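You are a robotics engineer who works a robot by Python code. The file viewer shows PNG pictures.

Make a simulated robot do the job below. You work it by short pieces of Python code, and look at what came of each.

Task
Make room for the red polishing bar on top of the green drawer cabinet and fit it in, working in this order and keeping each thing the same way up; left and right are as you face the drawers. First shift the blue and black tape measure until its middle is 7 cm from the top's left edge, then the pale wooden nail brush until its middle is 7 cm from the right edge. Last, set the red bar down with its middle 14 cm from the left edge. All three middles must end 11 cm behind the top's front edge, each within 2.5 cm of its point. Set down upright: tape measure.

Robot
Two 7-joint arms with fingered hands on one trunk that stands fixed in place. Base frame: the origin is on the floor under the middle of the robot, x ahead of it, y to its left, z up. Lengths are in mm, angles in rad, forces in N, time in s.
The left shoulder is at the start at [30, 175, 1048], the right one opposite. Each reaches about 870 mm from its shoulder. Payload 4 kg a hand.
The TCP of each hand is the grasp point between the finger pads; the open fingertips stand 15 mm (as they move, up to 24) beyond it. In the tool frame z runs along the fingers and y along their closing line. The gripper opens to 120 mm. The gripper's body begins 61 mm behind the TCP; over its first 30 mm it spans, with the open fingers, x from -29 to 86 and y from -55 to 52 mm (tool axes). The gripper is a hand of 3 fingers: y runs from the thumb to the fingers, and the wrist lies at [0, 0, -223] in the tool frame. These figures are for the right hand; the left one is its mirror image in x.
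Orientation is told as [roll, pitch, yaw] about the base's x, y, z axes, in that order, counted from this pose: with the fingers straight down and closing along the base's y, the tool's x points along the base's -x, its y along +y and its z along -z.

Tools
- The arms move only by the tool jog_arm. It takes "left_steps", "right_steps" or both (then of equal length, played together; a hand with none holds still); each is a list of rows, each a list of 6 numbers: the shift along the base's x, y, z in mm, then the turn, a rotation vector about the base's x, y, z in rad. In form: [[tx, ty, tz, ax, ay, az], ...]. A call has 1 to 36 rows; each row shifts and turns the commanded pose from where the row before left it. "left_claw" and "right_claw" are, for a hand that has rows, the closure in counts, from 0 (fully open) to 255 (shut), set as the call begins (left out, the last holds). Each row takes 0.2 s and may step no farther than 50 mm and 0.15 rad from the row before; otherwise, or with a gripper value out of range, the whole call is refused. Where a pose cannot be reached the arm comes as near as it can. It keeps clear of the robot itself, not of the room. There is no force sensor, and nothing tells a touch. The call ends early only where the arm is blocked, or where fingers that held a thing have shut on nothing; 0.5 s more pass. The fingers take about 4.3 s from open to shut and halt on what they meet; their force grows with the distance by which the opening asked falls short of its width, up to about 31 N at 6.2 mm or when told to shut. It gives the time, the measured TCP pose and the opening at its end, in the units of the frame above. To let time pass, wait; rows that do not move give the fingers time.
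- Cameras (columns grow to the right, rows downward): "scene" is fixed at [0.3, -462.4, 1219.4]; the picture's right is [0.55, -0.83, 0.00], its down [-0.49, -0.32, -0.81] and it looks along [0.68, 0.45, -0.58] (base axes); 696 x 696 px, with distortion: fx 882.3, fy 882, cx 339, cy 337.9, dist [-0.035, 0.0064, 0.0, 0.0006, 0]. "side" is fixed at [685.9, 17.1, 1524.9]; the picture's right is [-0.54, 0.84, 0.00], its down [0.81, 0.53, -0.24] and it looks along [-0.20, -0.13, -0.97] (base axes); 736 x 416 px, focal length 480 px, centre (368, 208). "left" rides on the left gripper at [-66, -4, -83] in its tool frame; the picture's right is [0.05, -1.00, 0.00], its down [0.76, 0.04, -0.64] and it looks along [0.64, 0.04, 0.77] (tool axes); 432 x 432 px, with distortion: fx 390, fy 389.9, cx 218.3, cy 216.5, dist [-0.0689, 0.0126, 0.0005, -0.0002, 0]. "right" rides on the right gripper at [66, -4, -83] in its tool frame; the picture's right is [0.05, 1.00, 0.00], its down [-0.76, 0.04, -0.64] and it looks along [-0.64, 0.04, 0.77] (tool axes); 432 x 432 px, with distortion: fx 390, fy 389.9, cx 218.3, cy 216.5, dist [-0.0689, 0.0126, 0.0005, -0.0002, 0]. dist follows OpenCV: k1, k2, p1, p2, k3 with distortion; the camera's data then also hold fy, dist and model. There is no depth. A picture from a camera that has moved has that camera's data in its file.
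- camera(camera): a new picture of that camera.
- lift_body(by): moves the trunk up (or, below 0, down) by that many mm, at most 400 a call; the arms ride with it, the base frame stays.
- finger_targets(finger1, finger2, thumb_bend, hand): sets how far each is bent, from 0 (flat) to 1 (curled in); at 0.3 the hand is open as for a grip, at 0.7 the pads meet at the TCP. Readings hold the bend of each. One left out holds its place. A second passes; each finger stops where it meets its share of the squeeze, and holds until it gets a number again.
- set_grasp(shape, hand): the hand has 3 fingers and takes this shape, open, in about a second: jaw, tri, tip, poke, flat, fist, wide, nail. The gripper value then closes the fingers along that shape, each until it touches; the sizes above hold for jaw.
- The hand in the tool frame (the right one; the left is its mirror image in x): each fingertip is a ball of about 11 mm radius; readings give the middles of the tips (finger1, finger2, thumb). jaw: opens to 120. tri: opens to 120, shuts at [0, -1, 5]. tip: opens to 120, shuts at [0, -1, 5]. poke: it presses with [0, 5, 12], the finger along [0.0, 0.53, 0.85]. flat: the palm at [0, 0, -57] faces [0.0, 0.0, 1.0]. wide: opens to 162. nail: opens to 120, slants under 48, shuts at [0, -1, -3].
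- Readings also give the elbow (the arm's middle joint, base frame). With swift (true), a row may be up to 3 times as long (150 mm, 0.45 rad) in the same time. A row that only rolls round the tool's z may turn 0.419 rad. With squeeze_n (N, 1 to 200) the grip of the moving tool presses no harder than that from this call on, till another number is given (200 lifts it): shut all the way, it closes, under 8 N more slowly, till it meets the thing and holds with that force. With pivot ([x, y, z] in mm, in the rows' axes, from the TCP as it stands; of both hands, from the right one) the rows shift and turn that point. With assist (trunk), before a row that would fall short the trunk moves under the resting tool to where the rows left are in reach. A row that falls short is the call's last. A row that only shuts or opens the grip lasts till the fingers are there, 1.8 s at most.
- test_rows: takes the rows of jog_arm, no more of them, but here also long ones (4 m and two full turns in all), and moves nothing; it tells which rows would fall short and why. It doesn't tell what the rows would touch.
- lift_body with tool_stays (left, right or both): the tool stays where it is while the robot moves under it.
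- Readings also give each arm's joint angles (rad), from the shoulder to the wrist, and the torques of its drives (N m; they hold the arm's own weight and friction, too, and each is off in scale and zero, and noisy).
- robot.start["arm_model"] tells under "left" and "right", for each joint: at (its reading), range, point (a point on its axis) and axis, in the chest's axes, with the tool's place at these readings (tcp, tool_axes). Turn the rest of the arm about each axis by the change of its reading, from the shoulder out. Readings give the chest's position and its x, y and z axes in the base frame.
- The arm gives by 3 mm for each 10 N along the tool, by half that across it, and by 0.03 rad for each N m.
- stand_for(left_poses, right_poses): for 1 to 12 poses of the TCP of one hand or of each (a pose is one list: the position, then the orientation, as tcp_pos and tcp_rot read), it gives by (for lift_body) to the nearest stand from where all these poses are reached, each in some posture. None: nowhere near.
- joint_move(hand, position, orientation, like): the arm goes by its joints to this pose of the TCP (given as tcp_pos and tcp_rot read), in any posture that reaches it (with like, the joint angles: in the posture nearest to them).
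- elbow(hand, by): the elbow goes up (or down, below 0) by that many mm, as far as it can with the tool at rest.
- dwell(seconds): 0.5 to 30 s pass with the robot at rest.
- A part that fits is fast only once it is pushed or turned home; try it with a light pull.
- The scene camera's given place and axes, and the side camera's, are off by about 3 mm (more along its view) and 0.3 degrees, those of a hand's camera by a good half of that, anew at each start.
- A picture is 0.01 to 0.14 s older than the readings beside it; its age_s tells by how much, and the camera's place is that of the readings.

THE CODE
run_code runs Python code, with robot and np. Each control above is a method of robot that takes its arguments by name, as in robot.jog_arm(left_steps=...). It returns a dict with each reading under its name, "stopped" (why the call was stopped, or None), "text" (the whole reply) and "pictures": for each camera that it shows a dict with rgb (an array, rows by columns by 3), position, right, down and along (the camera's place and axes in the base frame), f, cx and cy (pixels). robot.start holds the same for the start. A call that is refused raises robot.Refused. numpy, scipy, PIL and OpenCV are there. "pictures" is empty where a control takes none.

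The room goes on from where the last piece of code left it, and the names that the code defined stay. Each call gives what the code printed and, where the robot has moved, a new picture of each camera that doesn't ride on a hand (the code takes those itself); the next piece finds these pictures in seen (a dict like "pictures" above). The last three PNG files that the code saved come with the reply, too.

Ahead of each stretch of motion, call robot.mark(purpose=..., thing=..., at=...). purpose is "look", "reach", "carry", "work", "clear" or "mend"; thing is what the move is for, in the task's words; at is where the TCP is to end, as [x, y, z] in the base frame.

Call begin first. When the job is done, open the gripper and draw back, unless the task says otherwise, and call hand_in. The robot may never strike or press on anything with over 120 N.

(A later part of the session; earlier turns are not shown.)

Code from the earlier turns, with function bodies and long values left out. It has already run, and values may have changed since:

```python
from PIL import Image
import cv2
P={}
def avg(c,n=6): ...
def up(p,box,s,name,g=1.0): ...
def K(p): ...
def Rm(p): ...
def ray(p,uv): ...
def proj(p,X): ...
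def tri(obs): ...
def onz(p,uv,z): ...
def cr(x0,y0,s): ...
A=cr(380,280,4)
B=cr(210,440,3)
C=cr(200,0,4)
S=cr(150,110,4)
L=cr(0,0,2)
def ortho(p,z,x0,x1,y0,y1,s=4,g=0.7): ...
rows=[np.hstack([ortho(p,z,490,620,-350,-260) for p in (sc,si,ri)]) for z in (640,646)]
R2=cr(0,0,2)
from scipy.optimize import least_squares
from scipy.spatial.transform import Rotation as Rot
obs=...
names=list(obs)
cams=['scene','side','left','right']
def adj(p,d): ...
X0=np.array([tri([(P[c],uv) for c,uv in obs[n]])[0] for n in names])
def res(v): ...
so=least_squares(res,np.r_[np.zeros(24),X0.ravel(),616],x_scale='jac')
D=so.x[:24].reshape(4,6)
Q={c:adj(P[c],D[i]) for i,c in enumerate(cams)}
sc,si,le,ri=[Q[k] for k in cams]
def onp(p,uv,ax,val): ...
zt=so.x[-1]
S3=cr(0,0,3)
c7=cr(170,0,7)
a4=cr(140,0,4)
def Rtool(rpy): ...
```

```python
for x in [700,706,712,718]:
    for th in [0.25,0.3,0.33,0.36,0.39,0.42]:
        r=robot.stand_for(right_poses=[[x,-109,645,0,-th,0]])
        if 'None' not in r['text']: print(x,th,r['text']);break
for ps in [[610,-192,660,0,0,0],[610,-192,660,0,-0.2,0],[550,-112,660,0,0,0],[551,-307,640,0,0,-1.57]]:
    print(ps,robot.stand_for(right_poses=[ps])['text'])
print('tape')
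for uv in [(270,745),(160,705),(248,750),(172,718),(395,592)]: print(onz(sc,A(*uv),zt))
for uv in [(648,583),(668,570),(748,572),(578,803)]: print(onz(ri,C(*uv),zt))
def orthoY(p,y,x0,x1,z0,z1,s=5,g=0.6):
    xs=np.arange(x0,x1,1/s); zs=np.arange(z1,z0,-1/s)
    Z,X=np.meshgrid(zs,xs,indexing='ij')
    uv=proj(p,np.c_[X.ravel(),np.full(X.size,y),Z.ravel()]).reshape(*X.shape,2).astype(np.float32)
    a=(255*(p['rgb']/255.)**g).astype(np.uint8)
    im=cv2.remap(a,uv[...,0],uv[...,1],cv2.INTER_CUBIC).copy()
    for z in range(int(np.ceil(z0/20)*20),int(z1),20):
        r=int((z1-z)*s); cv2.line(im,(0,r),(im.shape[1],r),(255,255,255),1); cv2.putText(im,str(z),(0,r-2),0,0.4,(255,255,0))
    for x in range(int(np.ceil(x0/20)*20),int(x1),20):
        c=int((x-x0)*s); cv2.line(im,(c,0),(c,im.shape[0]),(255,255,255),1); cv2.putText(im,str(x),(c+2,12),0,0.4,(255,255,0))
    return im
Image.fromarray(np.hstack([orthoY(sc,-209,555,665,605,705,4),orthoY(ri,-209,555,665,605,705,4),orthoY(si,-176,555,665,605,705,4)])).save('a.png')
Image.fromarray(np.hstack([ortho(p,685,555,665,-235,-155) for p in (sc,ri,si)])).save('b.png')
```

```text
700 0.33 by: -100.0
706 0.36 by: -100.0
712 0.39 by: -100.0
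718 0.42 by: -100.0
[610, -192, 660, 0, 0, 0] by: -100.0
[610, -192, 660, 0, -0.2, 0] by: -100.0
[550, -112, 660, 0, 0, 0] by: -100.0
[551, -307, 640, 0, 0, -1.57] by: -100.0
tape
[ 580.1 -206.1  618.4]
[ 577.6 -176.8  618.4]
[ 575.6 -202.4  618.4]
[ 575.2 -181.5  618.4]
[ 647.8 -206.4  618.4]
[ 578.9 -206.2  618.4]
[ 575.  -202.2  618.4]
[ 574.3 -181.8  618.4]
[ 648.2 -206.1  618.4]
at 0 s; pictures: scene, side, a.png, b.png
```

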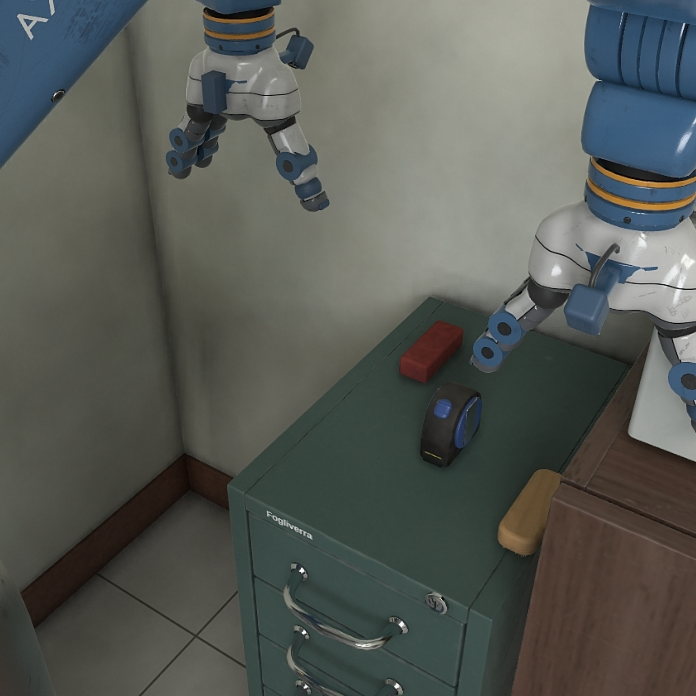

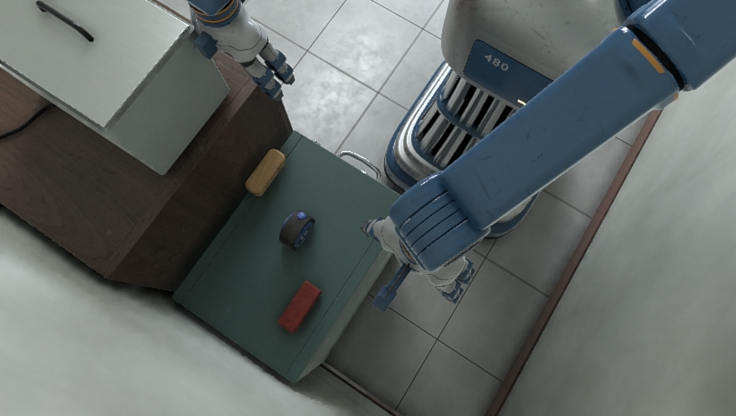

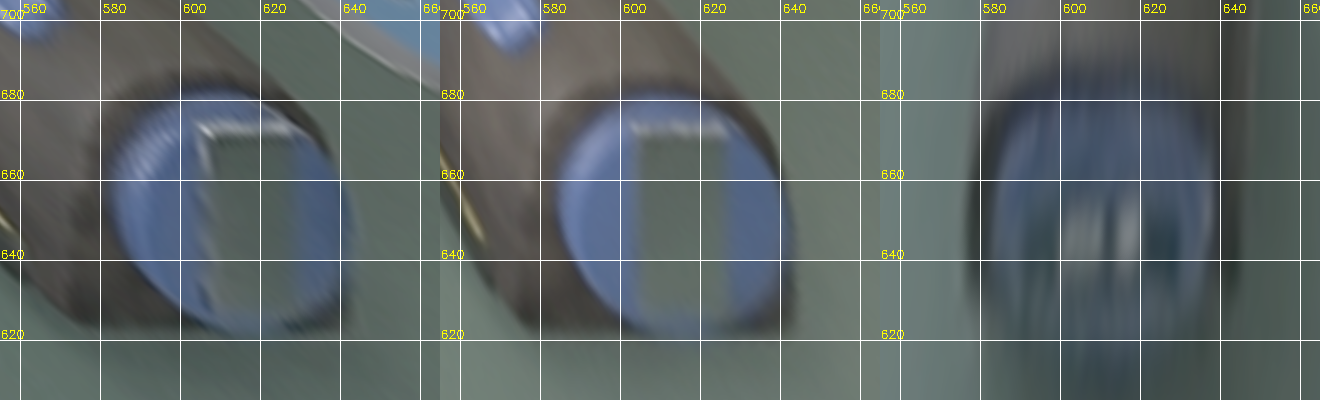

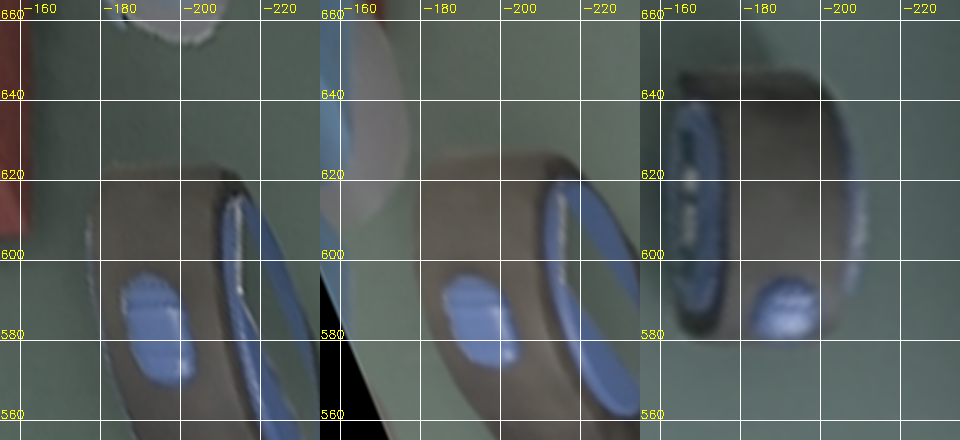

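```python
from scipy.interpolate import CubicSpline
from scipy.spatial.transform import Slerp
from math import comb
def bez(pts,t):
    pts=np.array(pts,float);n=len(pts)-1
    return sum(comb(n,i)*np.outer((1-t)**(n-i)*t**i,pts[i]) for i in range(n+1))
def ease(n): 
    t=np.linspace(0,1,n+1); return 0.5-0.5*np.cos(np.pi*t)
def path(ctrl,n,r0=None,r1=None,win=(0,1)):
    tt=np.linspace(0,1,400);c=bez(ctrl,tt);s=np.r_[0,np.cumsum(np.linalg.norm(np.diff(c,axis=0),axis=1))];s/=s[-1]
    e=ease(n);p=bez(ctrl,np.interp(e,s,tt))
    rv=np.zeros((n,3))
    if r0 is not None:
        w=np.clip((e-win[0])/(win[1]-win[0]),0,1); w=w*w*(3-2*w) if win!=(0,1) else w
        rv=np.outer(np.diff(w),(r1*r0.inv()).as_rotvec())
    return np.c_[np.diff(p,axis=0),rv],p
def E(r): return Rot.from_euler('xyz',r)
def show(r):
    global last; last=r
    print('stopped',r['stopped'],'t',r['time'])
    for k in ['right_tcp_pos','right_tcp_rot','right_width','right_bend','right_fingertips','right_joint angles','right_joint torques','right_elbow','left_tcp_pos','chest position']: print(' ',k,np.array(r[k]).tolist())
last=robot.start
p0=np.array(last['right_tcp_pos'])
rr,pp=path([p0,[462,-260,875],[540,-193.5,868],[611,-193.5,860],[611,-193.5,828]],11)
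print(pp.round())
l0=np.array(last['left_tcp_pos'])
ll,_=path([l0,[535,135,873]],9); ll=np.vstack([ll,np.zeros((2,6))])
print(robot.test_rows(right_steps=rr.tolist(),left_steps=ll.tolist())['text'])
```

```text
[[ 461. -357.  875.]
 [ 461. -352.  875.]
 [ 462. -336.  875.]
 [ 467. -313.  875.]
 [ 479. -285.  873.]
 [ 498. -256.  871.]
 [ 524. -230.  868.]
 [ 553. -211.  863.]
 [ 581. -200.  855.]
 [ 601. -194.  845.]
 [ 610. -194.  833.]
 [ 611. -194.  828.]]
every row is in reach
left fingertips at the last pose, as now bent (base frame): [[550.0, 207.0, 869.0], [520.0, 207.0, 869.0], [535.0, 64.0, 871.0]]
right fingertips at the last pose, as now bent (base frame): [[596.0, -123.0, 824.0], [626.0, -123.0, 824.0], [611.0, -265.0, 826.0]]
at 0 s; pictures: scene, side
```

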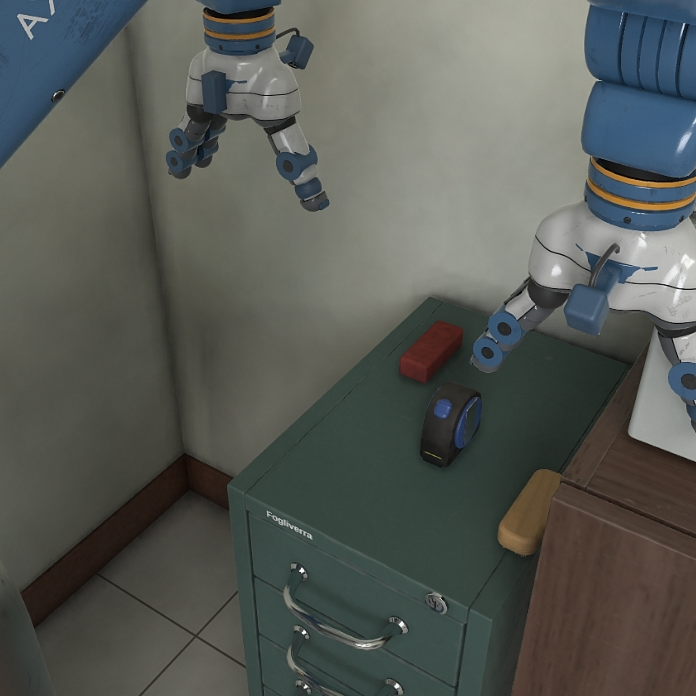

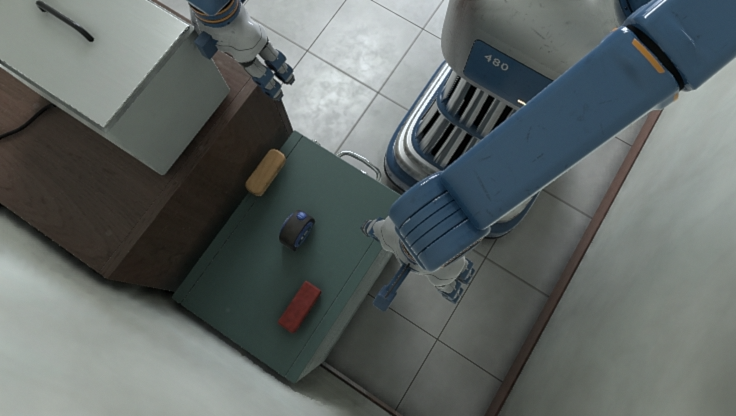

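```python
rr,pp=path([p0,[455,-255,875],[540,-193.5,868],[611,-193.5,860],[611,-193.5,828]],11)
robot.mark(purpose='reach',thing='blue and black tape measure',at=[611,-193.5,668])
show(robot.jog_arm(right_steps=rr.tolist(),left_steps=ll.tolist(),right_claw=120))
cmd=pp[-1].copy()
H1=avg('right',4); S1=avg('side',3); C1=avg('scene',3); r1=last
up(H1,(0,0,432,432),2,'r.png',0.7)
print(last['trunk travel left (down, up)'])
```

```text
stopped None t 2.7
  right_tcp_pos [612.3, -191.5, 827.0]
  right_tcp_rot [0.001, 0.002, 0.0]
  right_width 62.6
  right_bend [0.49, 0.49, 0.49]
  right_fingertips [[15.0, 41.3, 4.8], [-14.2, 42.9, 5.0], [-0.6, -43.0, 3.4]]
  right_joint angles [0.042, 1.026, 0.033, 1.108, -0.442, 1.044, -1.365]
  right_joint torques [-7.2, -18.52, 1.83, -4.48, -0.13, -0.04, 0.11]
  right_elbow [332.4, -233.5, 1180.9]
  left_tcp_pos [536.4, 135.3, 872.2]
  chest position [0.4, -0.7, 1047.4]
[-110.0, 430.0]
at 3 s; pictures: scene, side, r.png
```

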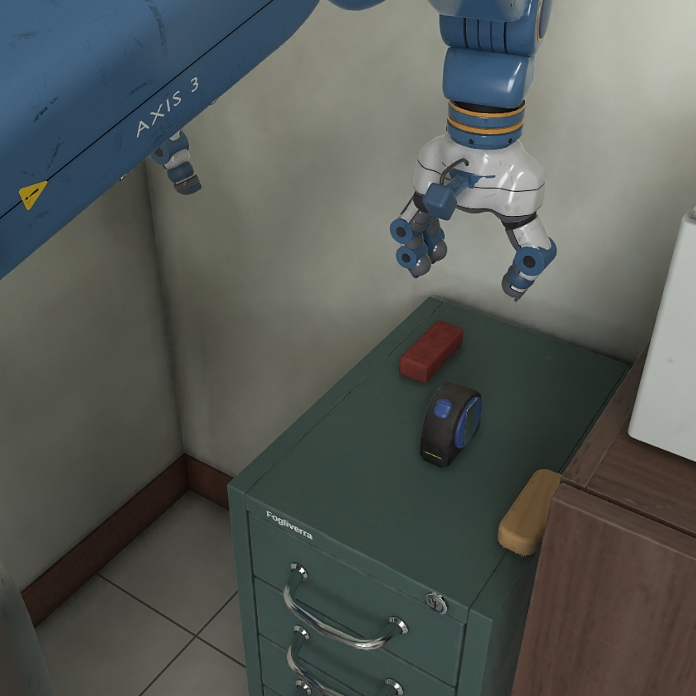

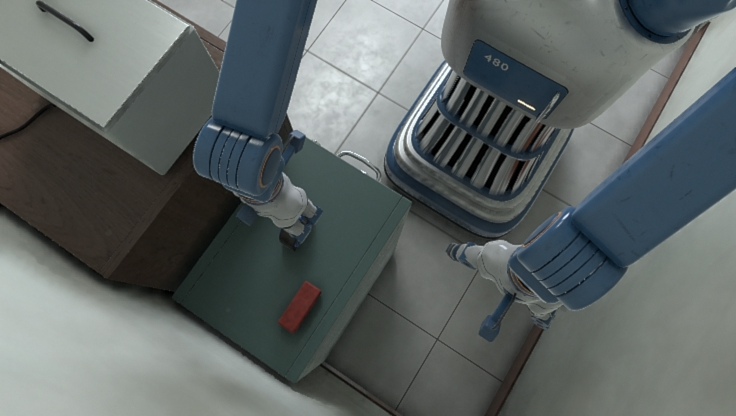

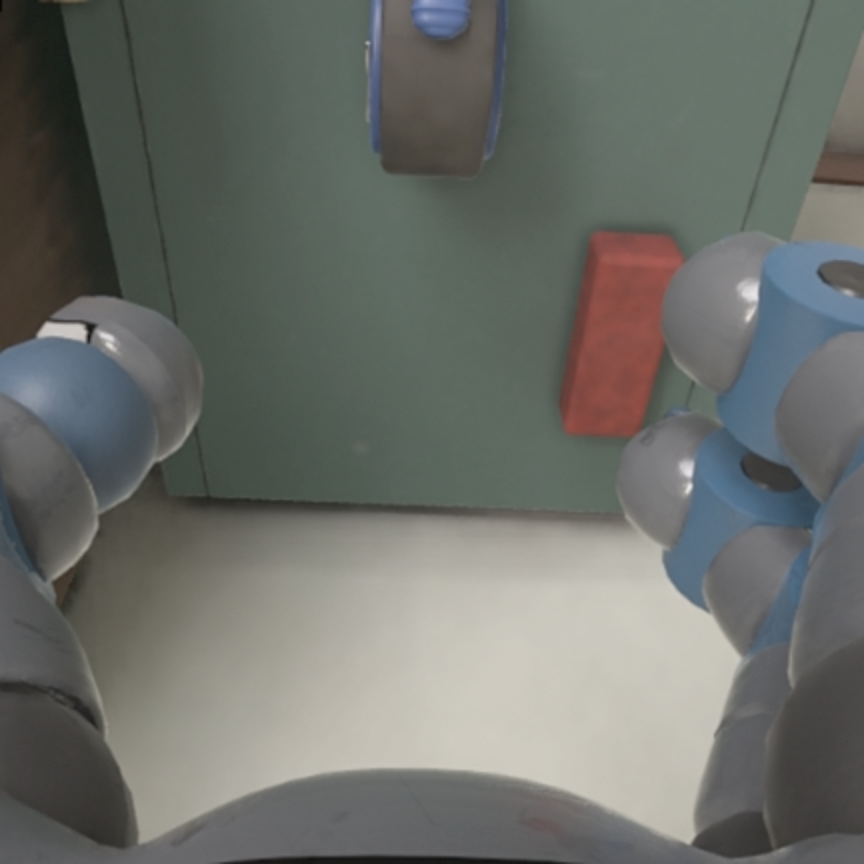

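```python
print('tape sides',onz(H1,L(366,80),675),onz(H1,L(506,60),675))
show(robot.lift_body(by=-108))
cmd[2]-=108
H2=avg('right',4); C2=avg('scene',3); r2=last
up(H2,(0,0,432,432),2,'r.png',0.7)
up(C2,(350,200,600,480),4,'a.png',0.7)
print(last['trunk travel left (down, up)'])
```

```text
tape sides [ 610.  -212.9  675. ] [ 602.4 -173.2  675. ]
stopped None t 4.6
  right_tcp_pos [612.9, -191.2, 720.1]
  right_tcp_rot [0.001, 0.0, -0.002]
  right_width 62.6
  right_bend [0.49, 0.49, 0.49]
  right_fingertips [[15.0, 41.3, 4.8], [-14.2, 42.9, 5.0], [-0.6, -43.0, 3.4]]
  right_joint angles [0.037, 1.026, 0.023, 1.107, -0.431, 1.044, -1.368]
  right_joint torques [-7.44, -18.13, 1.83, -4.95, -0.15, -0.07, 0.09]
  right_elbow [334.1, -232.7, 1070.7]
  left_tcp_pos [535.4, 134.9, 765.0]
  chest position [0.3, 0.5, 938.8]
[-2.0, 538.0]
at 5 s; pictures: scene, side, r.png, a.png
```

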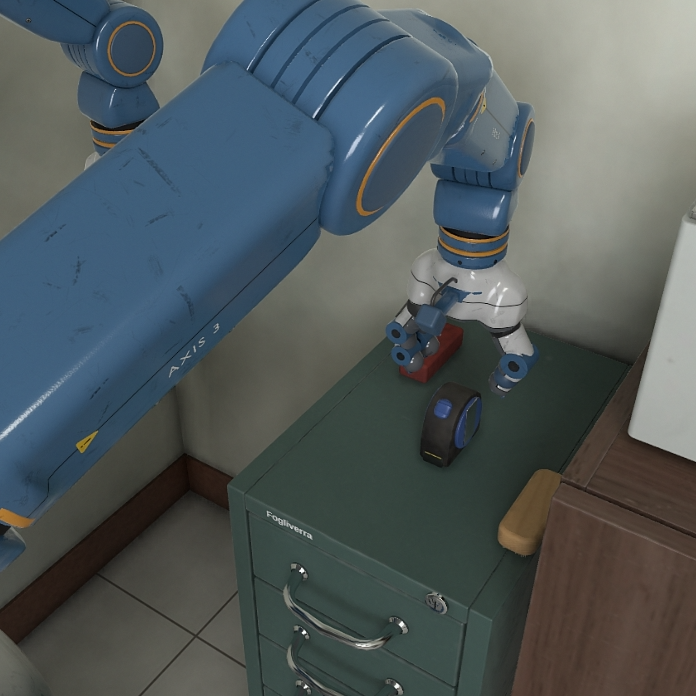

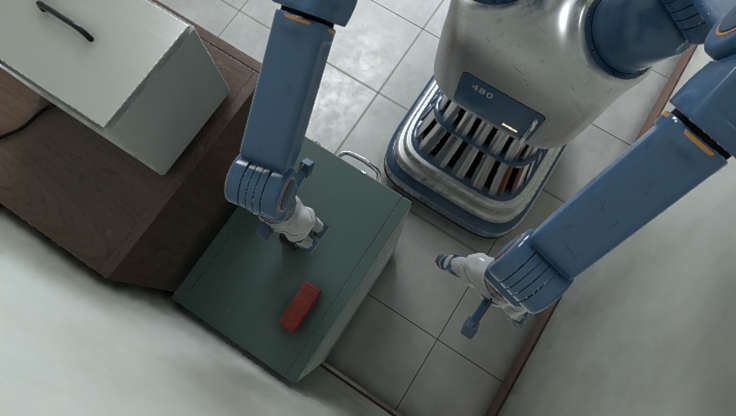

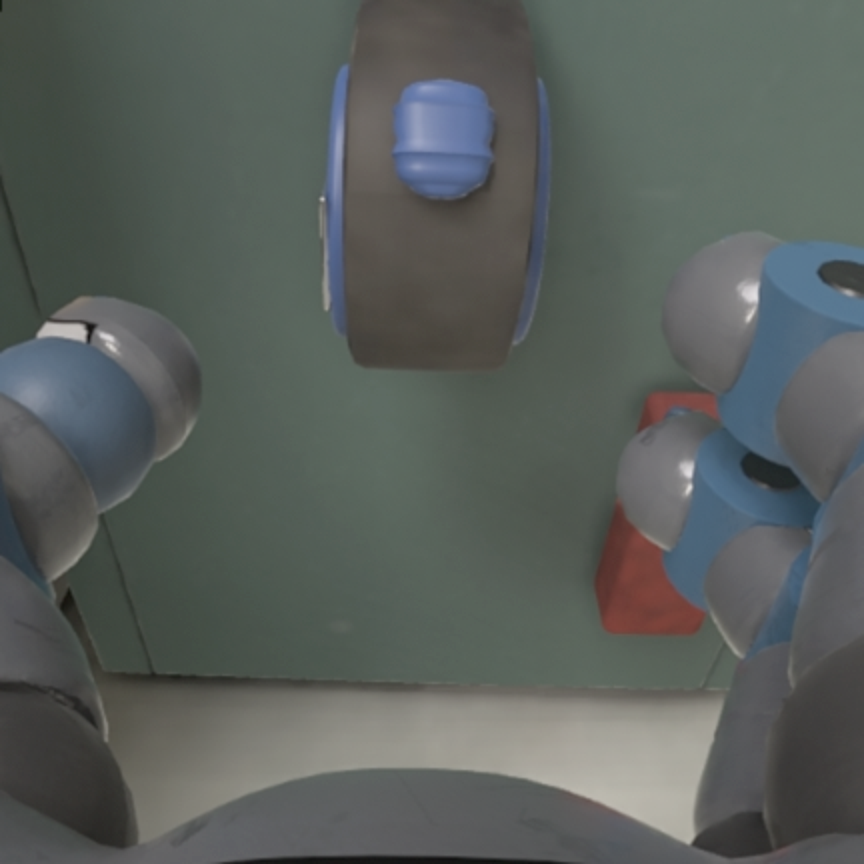

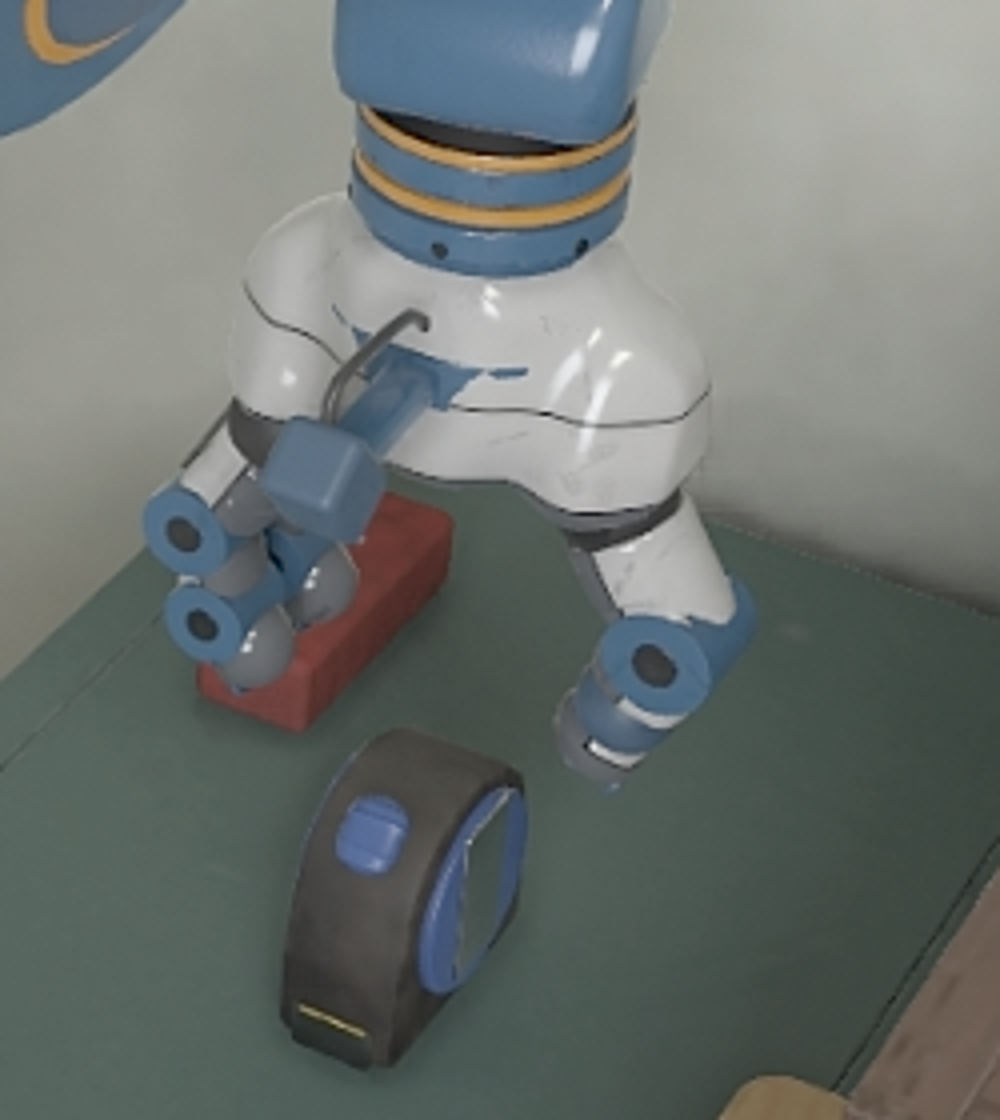

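```python
A2=cr(350,200,4)
V={'scene':P['scene'],'side':P['side'],'left':P['left'],'right':P['right'],'H1':H1,'H2':H2}
ob={k:list(v) for k,v in obs.items()}
ob['BR']+=[('H1',L(168,495)),('H2',L(104,671))]
ob['BRs']+=[('H1',L(208,496)),('H2',L(153,673))]
ob['BLs']+=[('H2',L(706,687))]
ob['spot']+=[('H1',L(360,447)),('H2',L(340,626))]
ob['c1']+=[('H1',L(367,42)),('H2',L(322,198))]
ob['c2']+=[('H1',L(369,122)),('H2',L(326,309))]
def adjc(p,d):
    q=dict(p);M=Rm(p);R=Rot.from_rotvec(M.T@d[3:]).as_matrix();q['position']=p['position']+M.T@d[:3]
    for k in('right','down','along'):q[k]=R@p[k]
    return q
def mk(v):
    D=v[:24].reshape(4,6);N=v[24:42].reshape(3,6)
    Q={c:adjc(V[c],D[i]) for i,c in enumerate(cams[:3])}
    for i,c in enumerate(['right','H1','H2']):Q[c]=adjc(V[c],D[3]+N[i])
    return Q,D,N
def res(v):
    Q,D,N=mk(v);X=v[42:-1].reshape(-1,3);zt=v[-1];r=[]
    for i in range(4):
        s=1 if i<2 else .6
        r+=list(D[i,:3]/(2.5*s))+list(D[i,3:]/(0.004*s))
    r+=list(N[:,:3].ravel()/0.6)+list(N[:,3:].ravel()/0.0015)
    for j,n in enumerate(names):
        for c,uv in ob[n]: r+=list((proj(Q[c],X[j])[0]-uv)/0.5)
        if j<9:r.append((X[j,2]-zt)/0.3)
    return np.array(r)
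so=least_squares(res,np.r_[np.zeros(42),X0.ravel(),616],x_scale='jac')
Q,D,N=mk(so.x);print(D.round(4),so.cost,so.x[-1],np.sqrt(np.linalg.inv(so.jac.T@so.jac)[-1,-1]))
for n,x in zip(names,so.x[42:-1].reshape(-1,3)):print(n,x.round(1))
sc,si,ri,h1,h2=[Q[k] for k in['scene','side','right','H1','H2']]; zt=so.x[-1]
print('tape',onz(h2,L(550,150),672),onz(h2,L(328,220),675),onz(h2,L(357,366),680),onz(h2,L(505,368),680))
print('red',tri([(sc,A(186,347)),(si,S(624,683)),(h1,L(596,266))]),tri([(sc,A(332,195)),(si,S(513,850)),(h1,L(564,435)),(h2,L(604,633))]),tri([(sc,A(235,162)),(si,S(573,891)),(h1,L(639,437)),(h2,L(699,636))]))
print('red bottom',tri([(sc,A(182,412)),(h1,L(592,231)),(h2,L(648,392))]))
tp=np.array(last['right_tcp_pos'])
print('joints',[(onp(sc,A2(*u),0,tp[0]-28)-tp).round(1) for u in [(181,533),(202,625)]],onp(sc,A2(654,665),0,tp[0]-15)-tp)
```

```text
[[ 1.6513e+00  1.2130e-01 -2.4954e+00  3.4000e-03  0.0000e+00 -8.0000e-04]
 [-2.9200e-02 -1.4590e-01  9.3420e-01  1.0000e-04 -6.0000e-04  1.7000e-03]
 [-3.9700e-02  1.0710e-01  3.8600e-02 -1.0000e-04 -0.0000e+00 -0.0000e+00]
 [ 9.2160e-01  2.9180e-01  5.2580e-01  3.0000e-04  1.3000e-03  5.0000e-04]] 9.77651368654964 618.2291302478258 1.6972813861157827
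FR [ 440.7 -320.7  618.2]
FRs [ 441.  -299.9  618.2]
FL [440.9 -43.5 618.2]
FLs [440.7 -64.3 618.3]
BL [838.2 -42.7 618.2]
BLs [837.9 -63.2 618.1]
BR [ 838.9 -321.   618.2]
BRs [ 838.5 -299.9  618.3]
spot [ 800.2 -219.5  618.3]
btn [ 585.7 -192.7  682.8]
y1 [ 573.6 -201.1  631. ]
y2 [ 573.5 -183.2  630.4]
c1 [ 599.8 -211.4  678.3]
c2 [ 621.6 -211.3  678.2]
tape [ 592.1 -173.5  672. ] [ 605.4 -210.8  675. ] [ 632.7 -205.7  680. ] [ 631.7 -177.4  680. ]
red (array([ 679.4, -126. ,  644.1]), [array([ 0.7, -0.7]), array([-1.1,  0.4]), array([ 2.7, -3.2])]) (array([ 766.3, -125.3,  642.5]), [array([ 0.6, -0.1]), array([-0.7, -0.1]), array([ 1.2, -0.7]), array([ 0.9, -0.3])]) (array([766.3, -92.3, 642.3]), [array([-0.6, -0.8]), array([-0.5,  0. ]), array([-0.2, -0.4]), array([ 0.1, -1. ])])
red bottom (array([ 678.5, -126.2,  621.6]), [array([ 0.3, -0.1]), array([-0.1,  0.1]), array([ 0.6, -0.2])])
joints [array([-28. ,  53.5,  27.6]), array([-28. ,  46.7,   3.7])] [-15.  -59.8  28.8]
at 5 s; pictures: none, as the robot has not moved
```

```python
def here(): return np.array(last['right_tcp_pos'],float)
Z=[[0,0,0,0,0,0]]
rr,pp=path([here(),[611,-191.7,664]],5)
show(robot.jog_arm(right_steps=rr.tolist()))
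show(robot.jog_arm(right_steps=Z,right_claw=255,squeeze_n=18))
H3=avg('right',2); C3=avg('scene',2)
up(H3,(0,0,432,432),2,'r.png',0.7)
up(C3,(350,230,600,510),4,'a.png',0.7)
```

```text
stopped None t 6.1
  right_tcp_pos [611.0, -191.3, 663.1]
  right_tcp_rot [0.001, 0.002, -0.002]
  right_width 62.6
  right_bend [0.49, 0.49, 0.49]
  right_fingertips [[15.0, 41.3, 4.8], [-14.2, 42.9, 5.0], [-0.6, -43.0, 3.4]]
  right_joint angles [0.063, 1.122, 0.01, 1.096, -0.447, 0.953, -1.361]
  right_joint torques [-8.02, -19.35, 1.89, -3.99, -0.07, -0.05, 0.1]
  right_elbow [345.4, -229.9, 1039.2]
  left_tcp_pos [535.2, 135.0, 764.5]
  chest position [0.3, 0.5, 938.7]
stopped None t 9.0
  right_tcp_pos [611.6, -191.3, 664.4]
  right_tcp_rot [0.001, 0.0, 0.0]
  right_width 30.0
  right_bend [0.61, 0.61, 0.6]
  right_fingertips [[15.4, 23.7, 3.5], [-15.4, 23.7, 4.2], [-0.5, -24.8, 2.4]]
  right_joint angles [0.063, 1.119, 0.01, 1.1, -0.447, 0.951, -1.36]
  right_joint torques [-7.76, -19.9, 2.44, -5.38, 0.0, 0.11, 0.04]
  right_elbow [346.3, -231.2, 1036.5]
  left_tcp_pos [536.8, 135.6, 763.7]
  chest position [0.5, 0.4, 938.7]
at 9 s; pictures: scene, side, r.png, a.png
```

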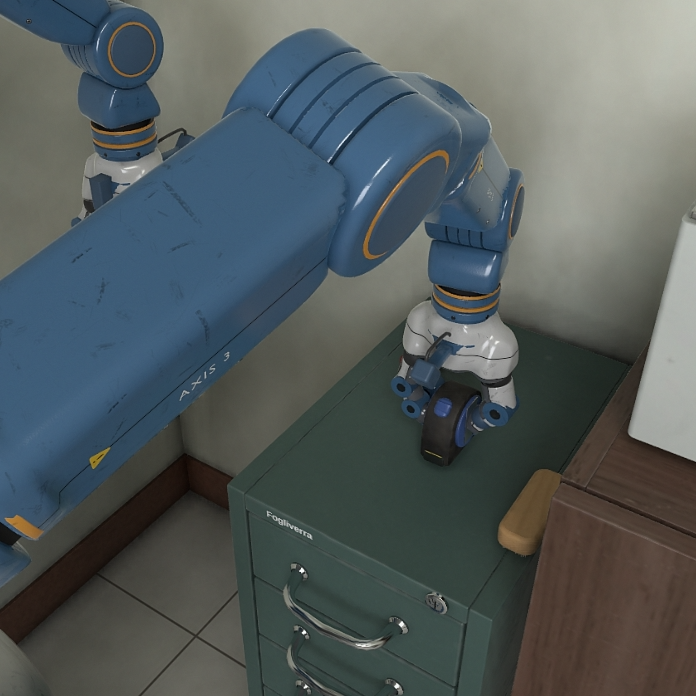

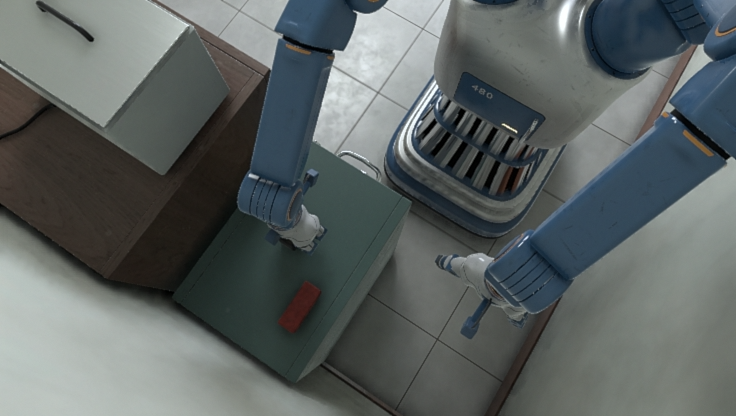

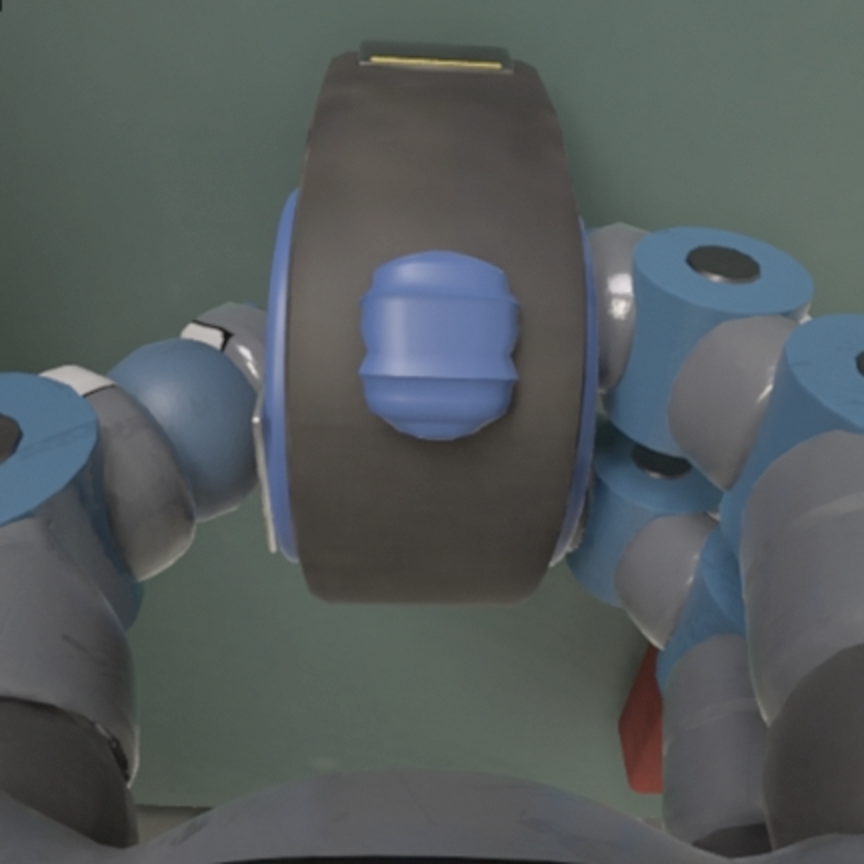

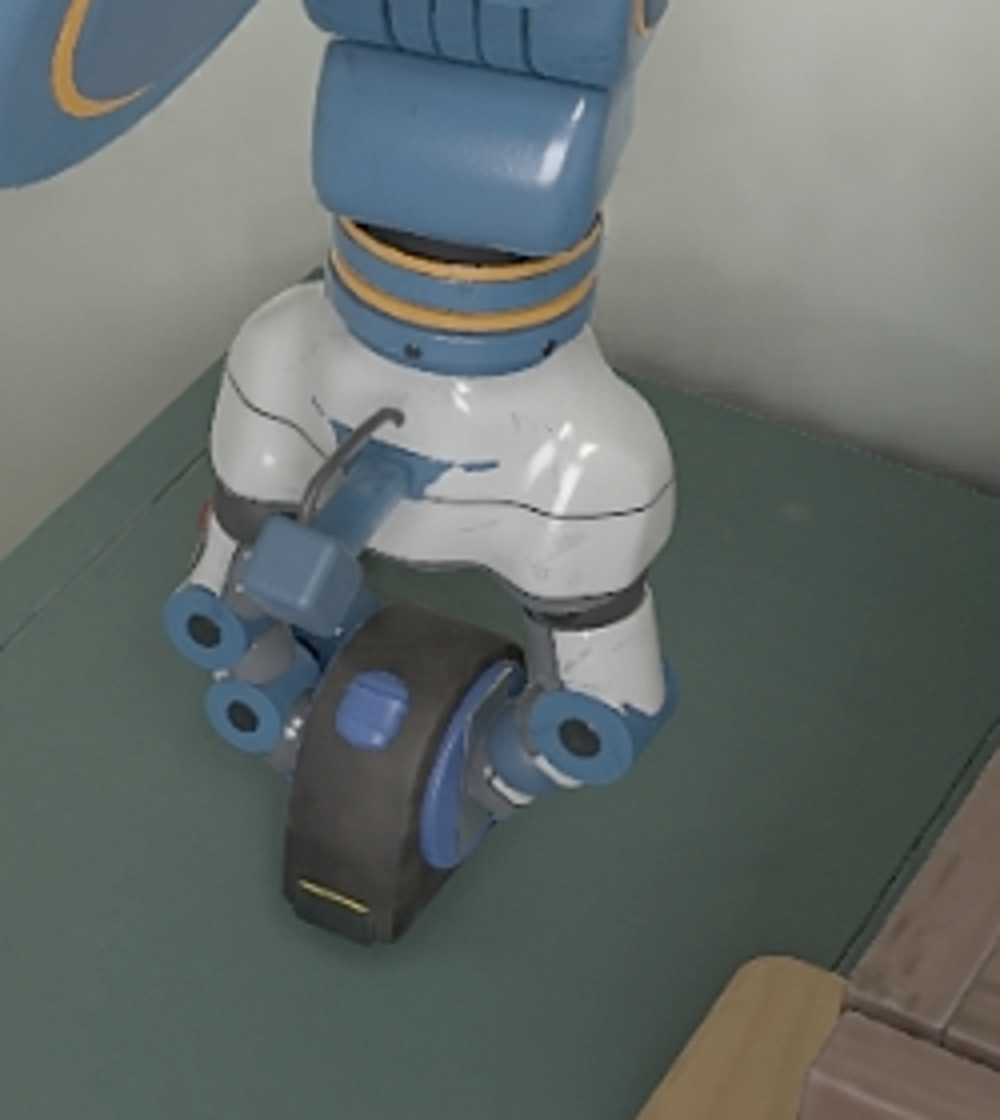

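```python
A3=cr(350,230,4); tp=here()
print('joints',[(onp(sc,A3(*u),0,tp[0]-28)-tp).round(1) for u in [(204,629),(241,716),(164,612),(205,700)]],[(onp(sc,A3(*u),0,tp[0]-15)-tp).round(1) for u in [(581,738),(633,755)]])
h3=adjc(H3,D[3])
print(tri([(sc,A3(241,716)),(h3,L(724,264))])[0]-tp)
print(tri([(sc,A3(366,911)),(h3,L(371,60))]),tri([(sc,A3(301,885)),(h3,L(502,66))]))
```

```text
joints [array([-28. ,  43.8,  24.2]), array([-28. ,  32.4,   2.3]), array([-28. ,  55. ,  24.5]), array([-28. ,  42.5,   2.6])] [array([-15. , -49.4,  24.8]), array([-15. , -62.4,  25.9])]
[-27.3  31.7   1.5]
(array([ 572.3, -202.6,  634. ]), [array([ 0.7, -0.2]), array([ 2.1, -1.6])]) (array([ 572.5, -184.7,  632.9]), [array([ 0.7, -0. ]), array([ 2.3, -1.1])])
at 9 s; pictures: none, as the robot has not moved
```

```python
a=np.array([611.3,-191.3,663.8]); b=np.array([551,-102.5,663.5]); U=np.array([0,0,1.])
robot.mark(purpose='carry',thing='blue and black tape measure',at=b.tolist())
rr,pp=path([a,a+25*U,a+36*U,b+36*U,b+25*U,b],13)
show(robot.jog_arm(right_steps=rr.tolist()))
H4=avg('right',2); C4=avg('scene',2)
up(H4,(0,0,432,432),2,'r.png',0.7)
up(C4,(250,230,500,510),4,'a.png',0.7)
```

```text
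stopped None t 12.4
  right_tcp_pos [549.4, -103.5, 662.6]
  right_tcp_rot [0.001, 0.002, 0.0]
  right_width 30.0
  right_bend [0.61, 0.61, 0.6]
  right_fingertips [[15.4, 23.7, 3.5], [-15.4, 23.7, 4.2], [-0.5, -24.8, 2.4]]
  right_joint angles [-0.11, 1.018, -0.026, 1.456, -0.482, 0.763, -1.107]
  right_joint torques [-7.51, -18.22, 1.98, -4.55, -0.07, -0.04, 0.06]
  right_elbow [330.7, -194.7, 1086.9]
  left_tcp_pos [536.8, 135.6, 763.6]
  chest position [0.5, 0.5, 938.7]
at 12 s; pictures: scene, side, r.png, a.png
```

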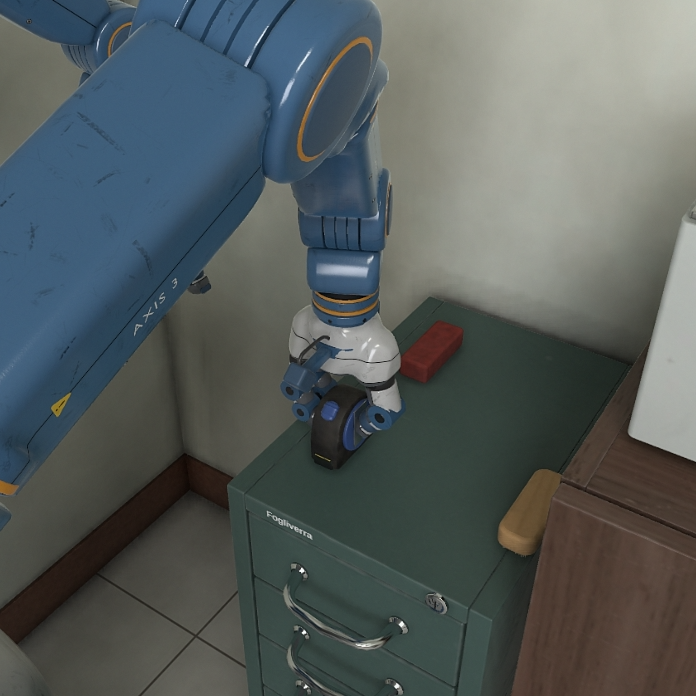

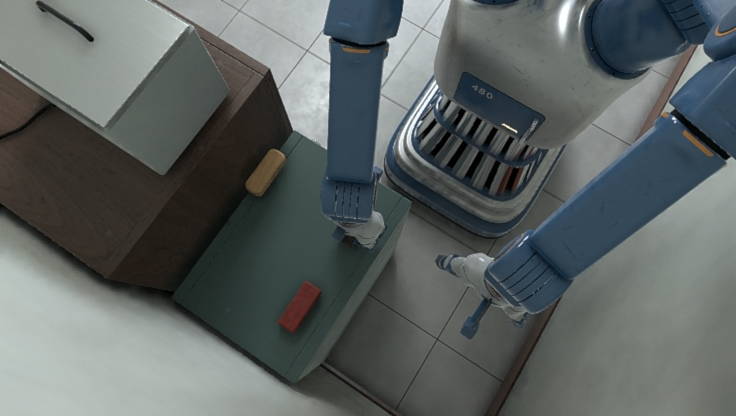

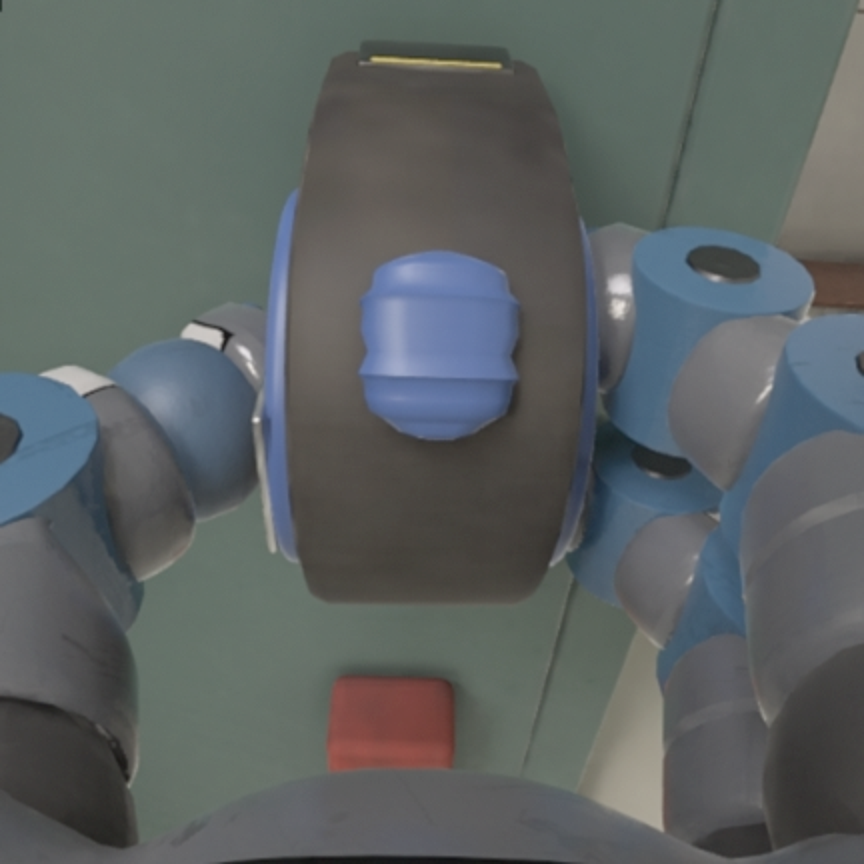

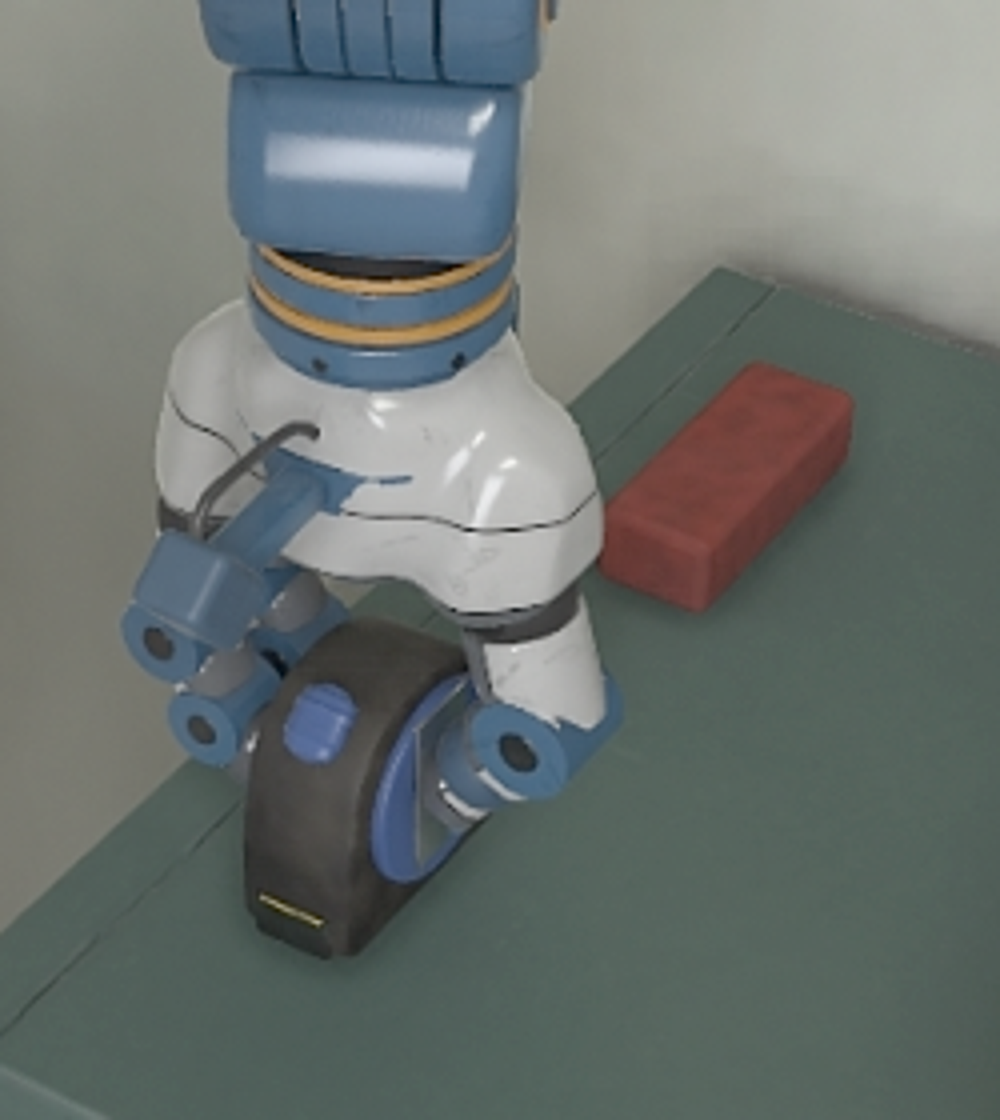

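```python
def rrect(cx,cy,z,l,w,r):
    pts=[]
    for sx,sy,a0 in [(1,1,0),(-1,1,90),(-1,-1,180),(1,-1,270)]:
        for a in np.radians(np.linspace(a0,a0+90,8)): pts.append([cx+sx*(l/2-r)+r*np.cos(a),cy+sy*(w/2-r)+r*np.sin(a),z])
    return np.array(pts)
def over(p,curves,size=450,m=1.25,g=0.7):
    uv=[proj(p,c) for c in curves];al=np.vstack(uv);c=(al.min(0)+al.max(0))/2;h=(al.max(0)-al.min(0)).max()/2*m;s=size/(2*h)
    M=np.array([[s,0,size/2-s*c[0]],[0,s,size/2-s*c[1]]])
    im=cv2.warpAffine((255*(p['rgb']/255.)**g).astype(np.uint8),M,(size,size),flags=cv2.INTER_CUBIC)
    for u in uv: cv2.polylines(im,[((u-c)*s+size/2).round().astype(np.int32)],True,(0,255,255),1)
    return im
cv_=[rrect(551,-306.5,z,92,37,13) for z in (648,631)]
cb=[rrect(722,-109,z,90,35,2) for z in (642,618.5)]
h4=adjc(H4,D[3])
Image.fromarray(np.vstack([np.hstack([over(p,cv_) for p in (sc,si,ri)]),np.hstack([over(p,cb) for p in (sc,h1,h4)])])).save('a.png')
R0=E([0,0,0]); Rb=Rot.from_rotvec([-0.24,0,0])*E([0,0,-np.pi/2])
a=here(); 
pre=np.array([551,-292,705.])
rr,pp=path([a,a+70*U,a+110*U,[551,-180,770],[551,-277,770],pre],20,R0,Rb,(0.17,0.95))
print(np.c_[pp[1:].round(),np.linalg.norm(rr[:,3:],axis=1).round(3)])
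print(robot.test_rows(right_steps=rr.tolist())['text'])
```

```text
[[ 5.49e+02 -1.04e+02  6.64e+02  0.00e+00]
 [ 5.49e+02 -1.04e+02  6.69e+02  0.00e+00]
 [ 5.49e+02 -1.04e+02  6.78e+02  0.00e+00]
 [ 5.49e+02 -1.04e+02  6.90e+02  0.00e+00]
 [ 5.49e+02 -1.05e+02  7.04e+02  0.00e+00]
 [ 5.49e+02 -1.09e+02  7.20e+02  1.00e-02]
 [ 5.50e+02 -1.17e+02  7.37e+02  6.60e-02]
 [ 5.50e+02 -1.33e+02  7.50e+02  1.29e-01]
 [ 5.50e+02 -1.53e+02  7.58e+02  1.84e-01]
 [ 5.50e+02 -1.74e+02  7.61e+02  2.22e-01]
 [ 5.51e+02 -1.96e+02  7.61e+02  2.37e-01]
 [ 5.51e+02 -2.18e+02  7.59e+02  2.27e-01]
 [ 5.51e+02 -2.38e+02  7.54e+02  1.95e-01]
 [ 5.51e+02 -2.55e+02  7.47e+02  1.50e-01]
 [ 5.51e+02 -2.69e+02  7.38e+02  9.80e-02]
 [ 5.51e+02 -2.80e+02  7.29e+02  5.10e-02]
 [ 5.51e+02 -2.87e+02  7.19e+02  1.50e-02]
 [ 5.51e+02 -2.90e+02  7.12e+02  0.00e+00]
 [ 5.51e+02 -2.92e+02  7.07e+02  0.00e+00]
 [ 5.51e+02 -2.92e+02  7.05e+02  0.00e+00]]
every row is in reach
right fingertips at the last pose, as now bent (base frame): [[575.0, -278.0, 699.0], [575.0, -307.0, 706.0], [526.0, -292.0, 704.0]]
at 12 s; pictures: scene, side, a.png
```

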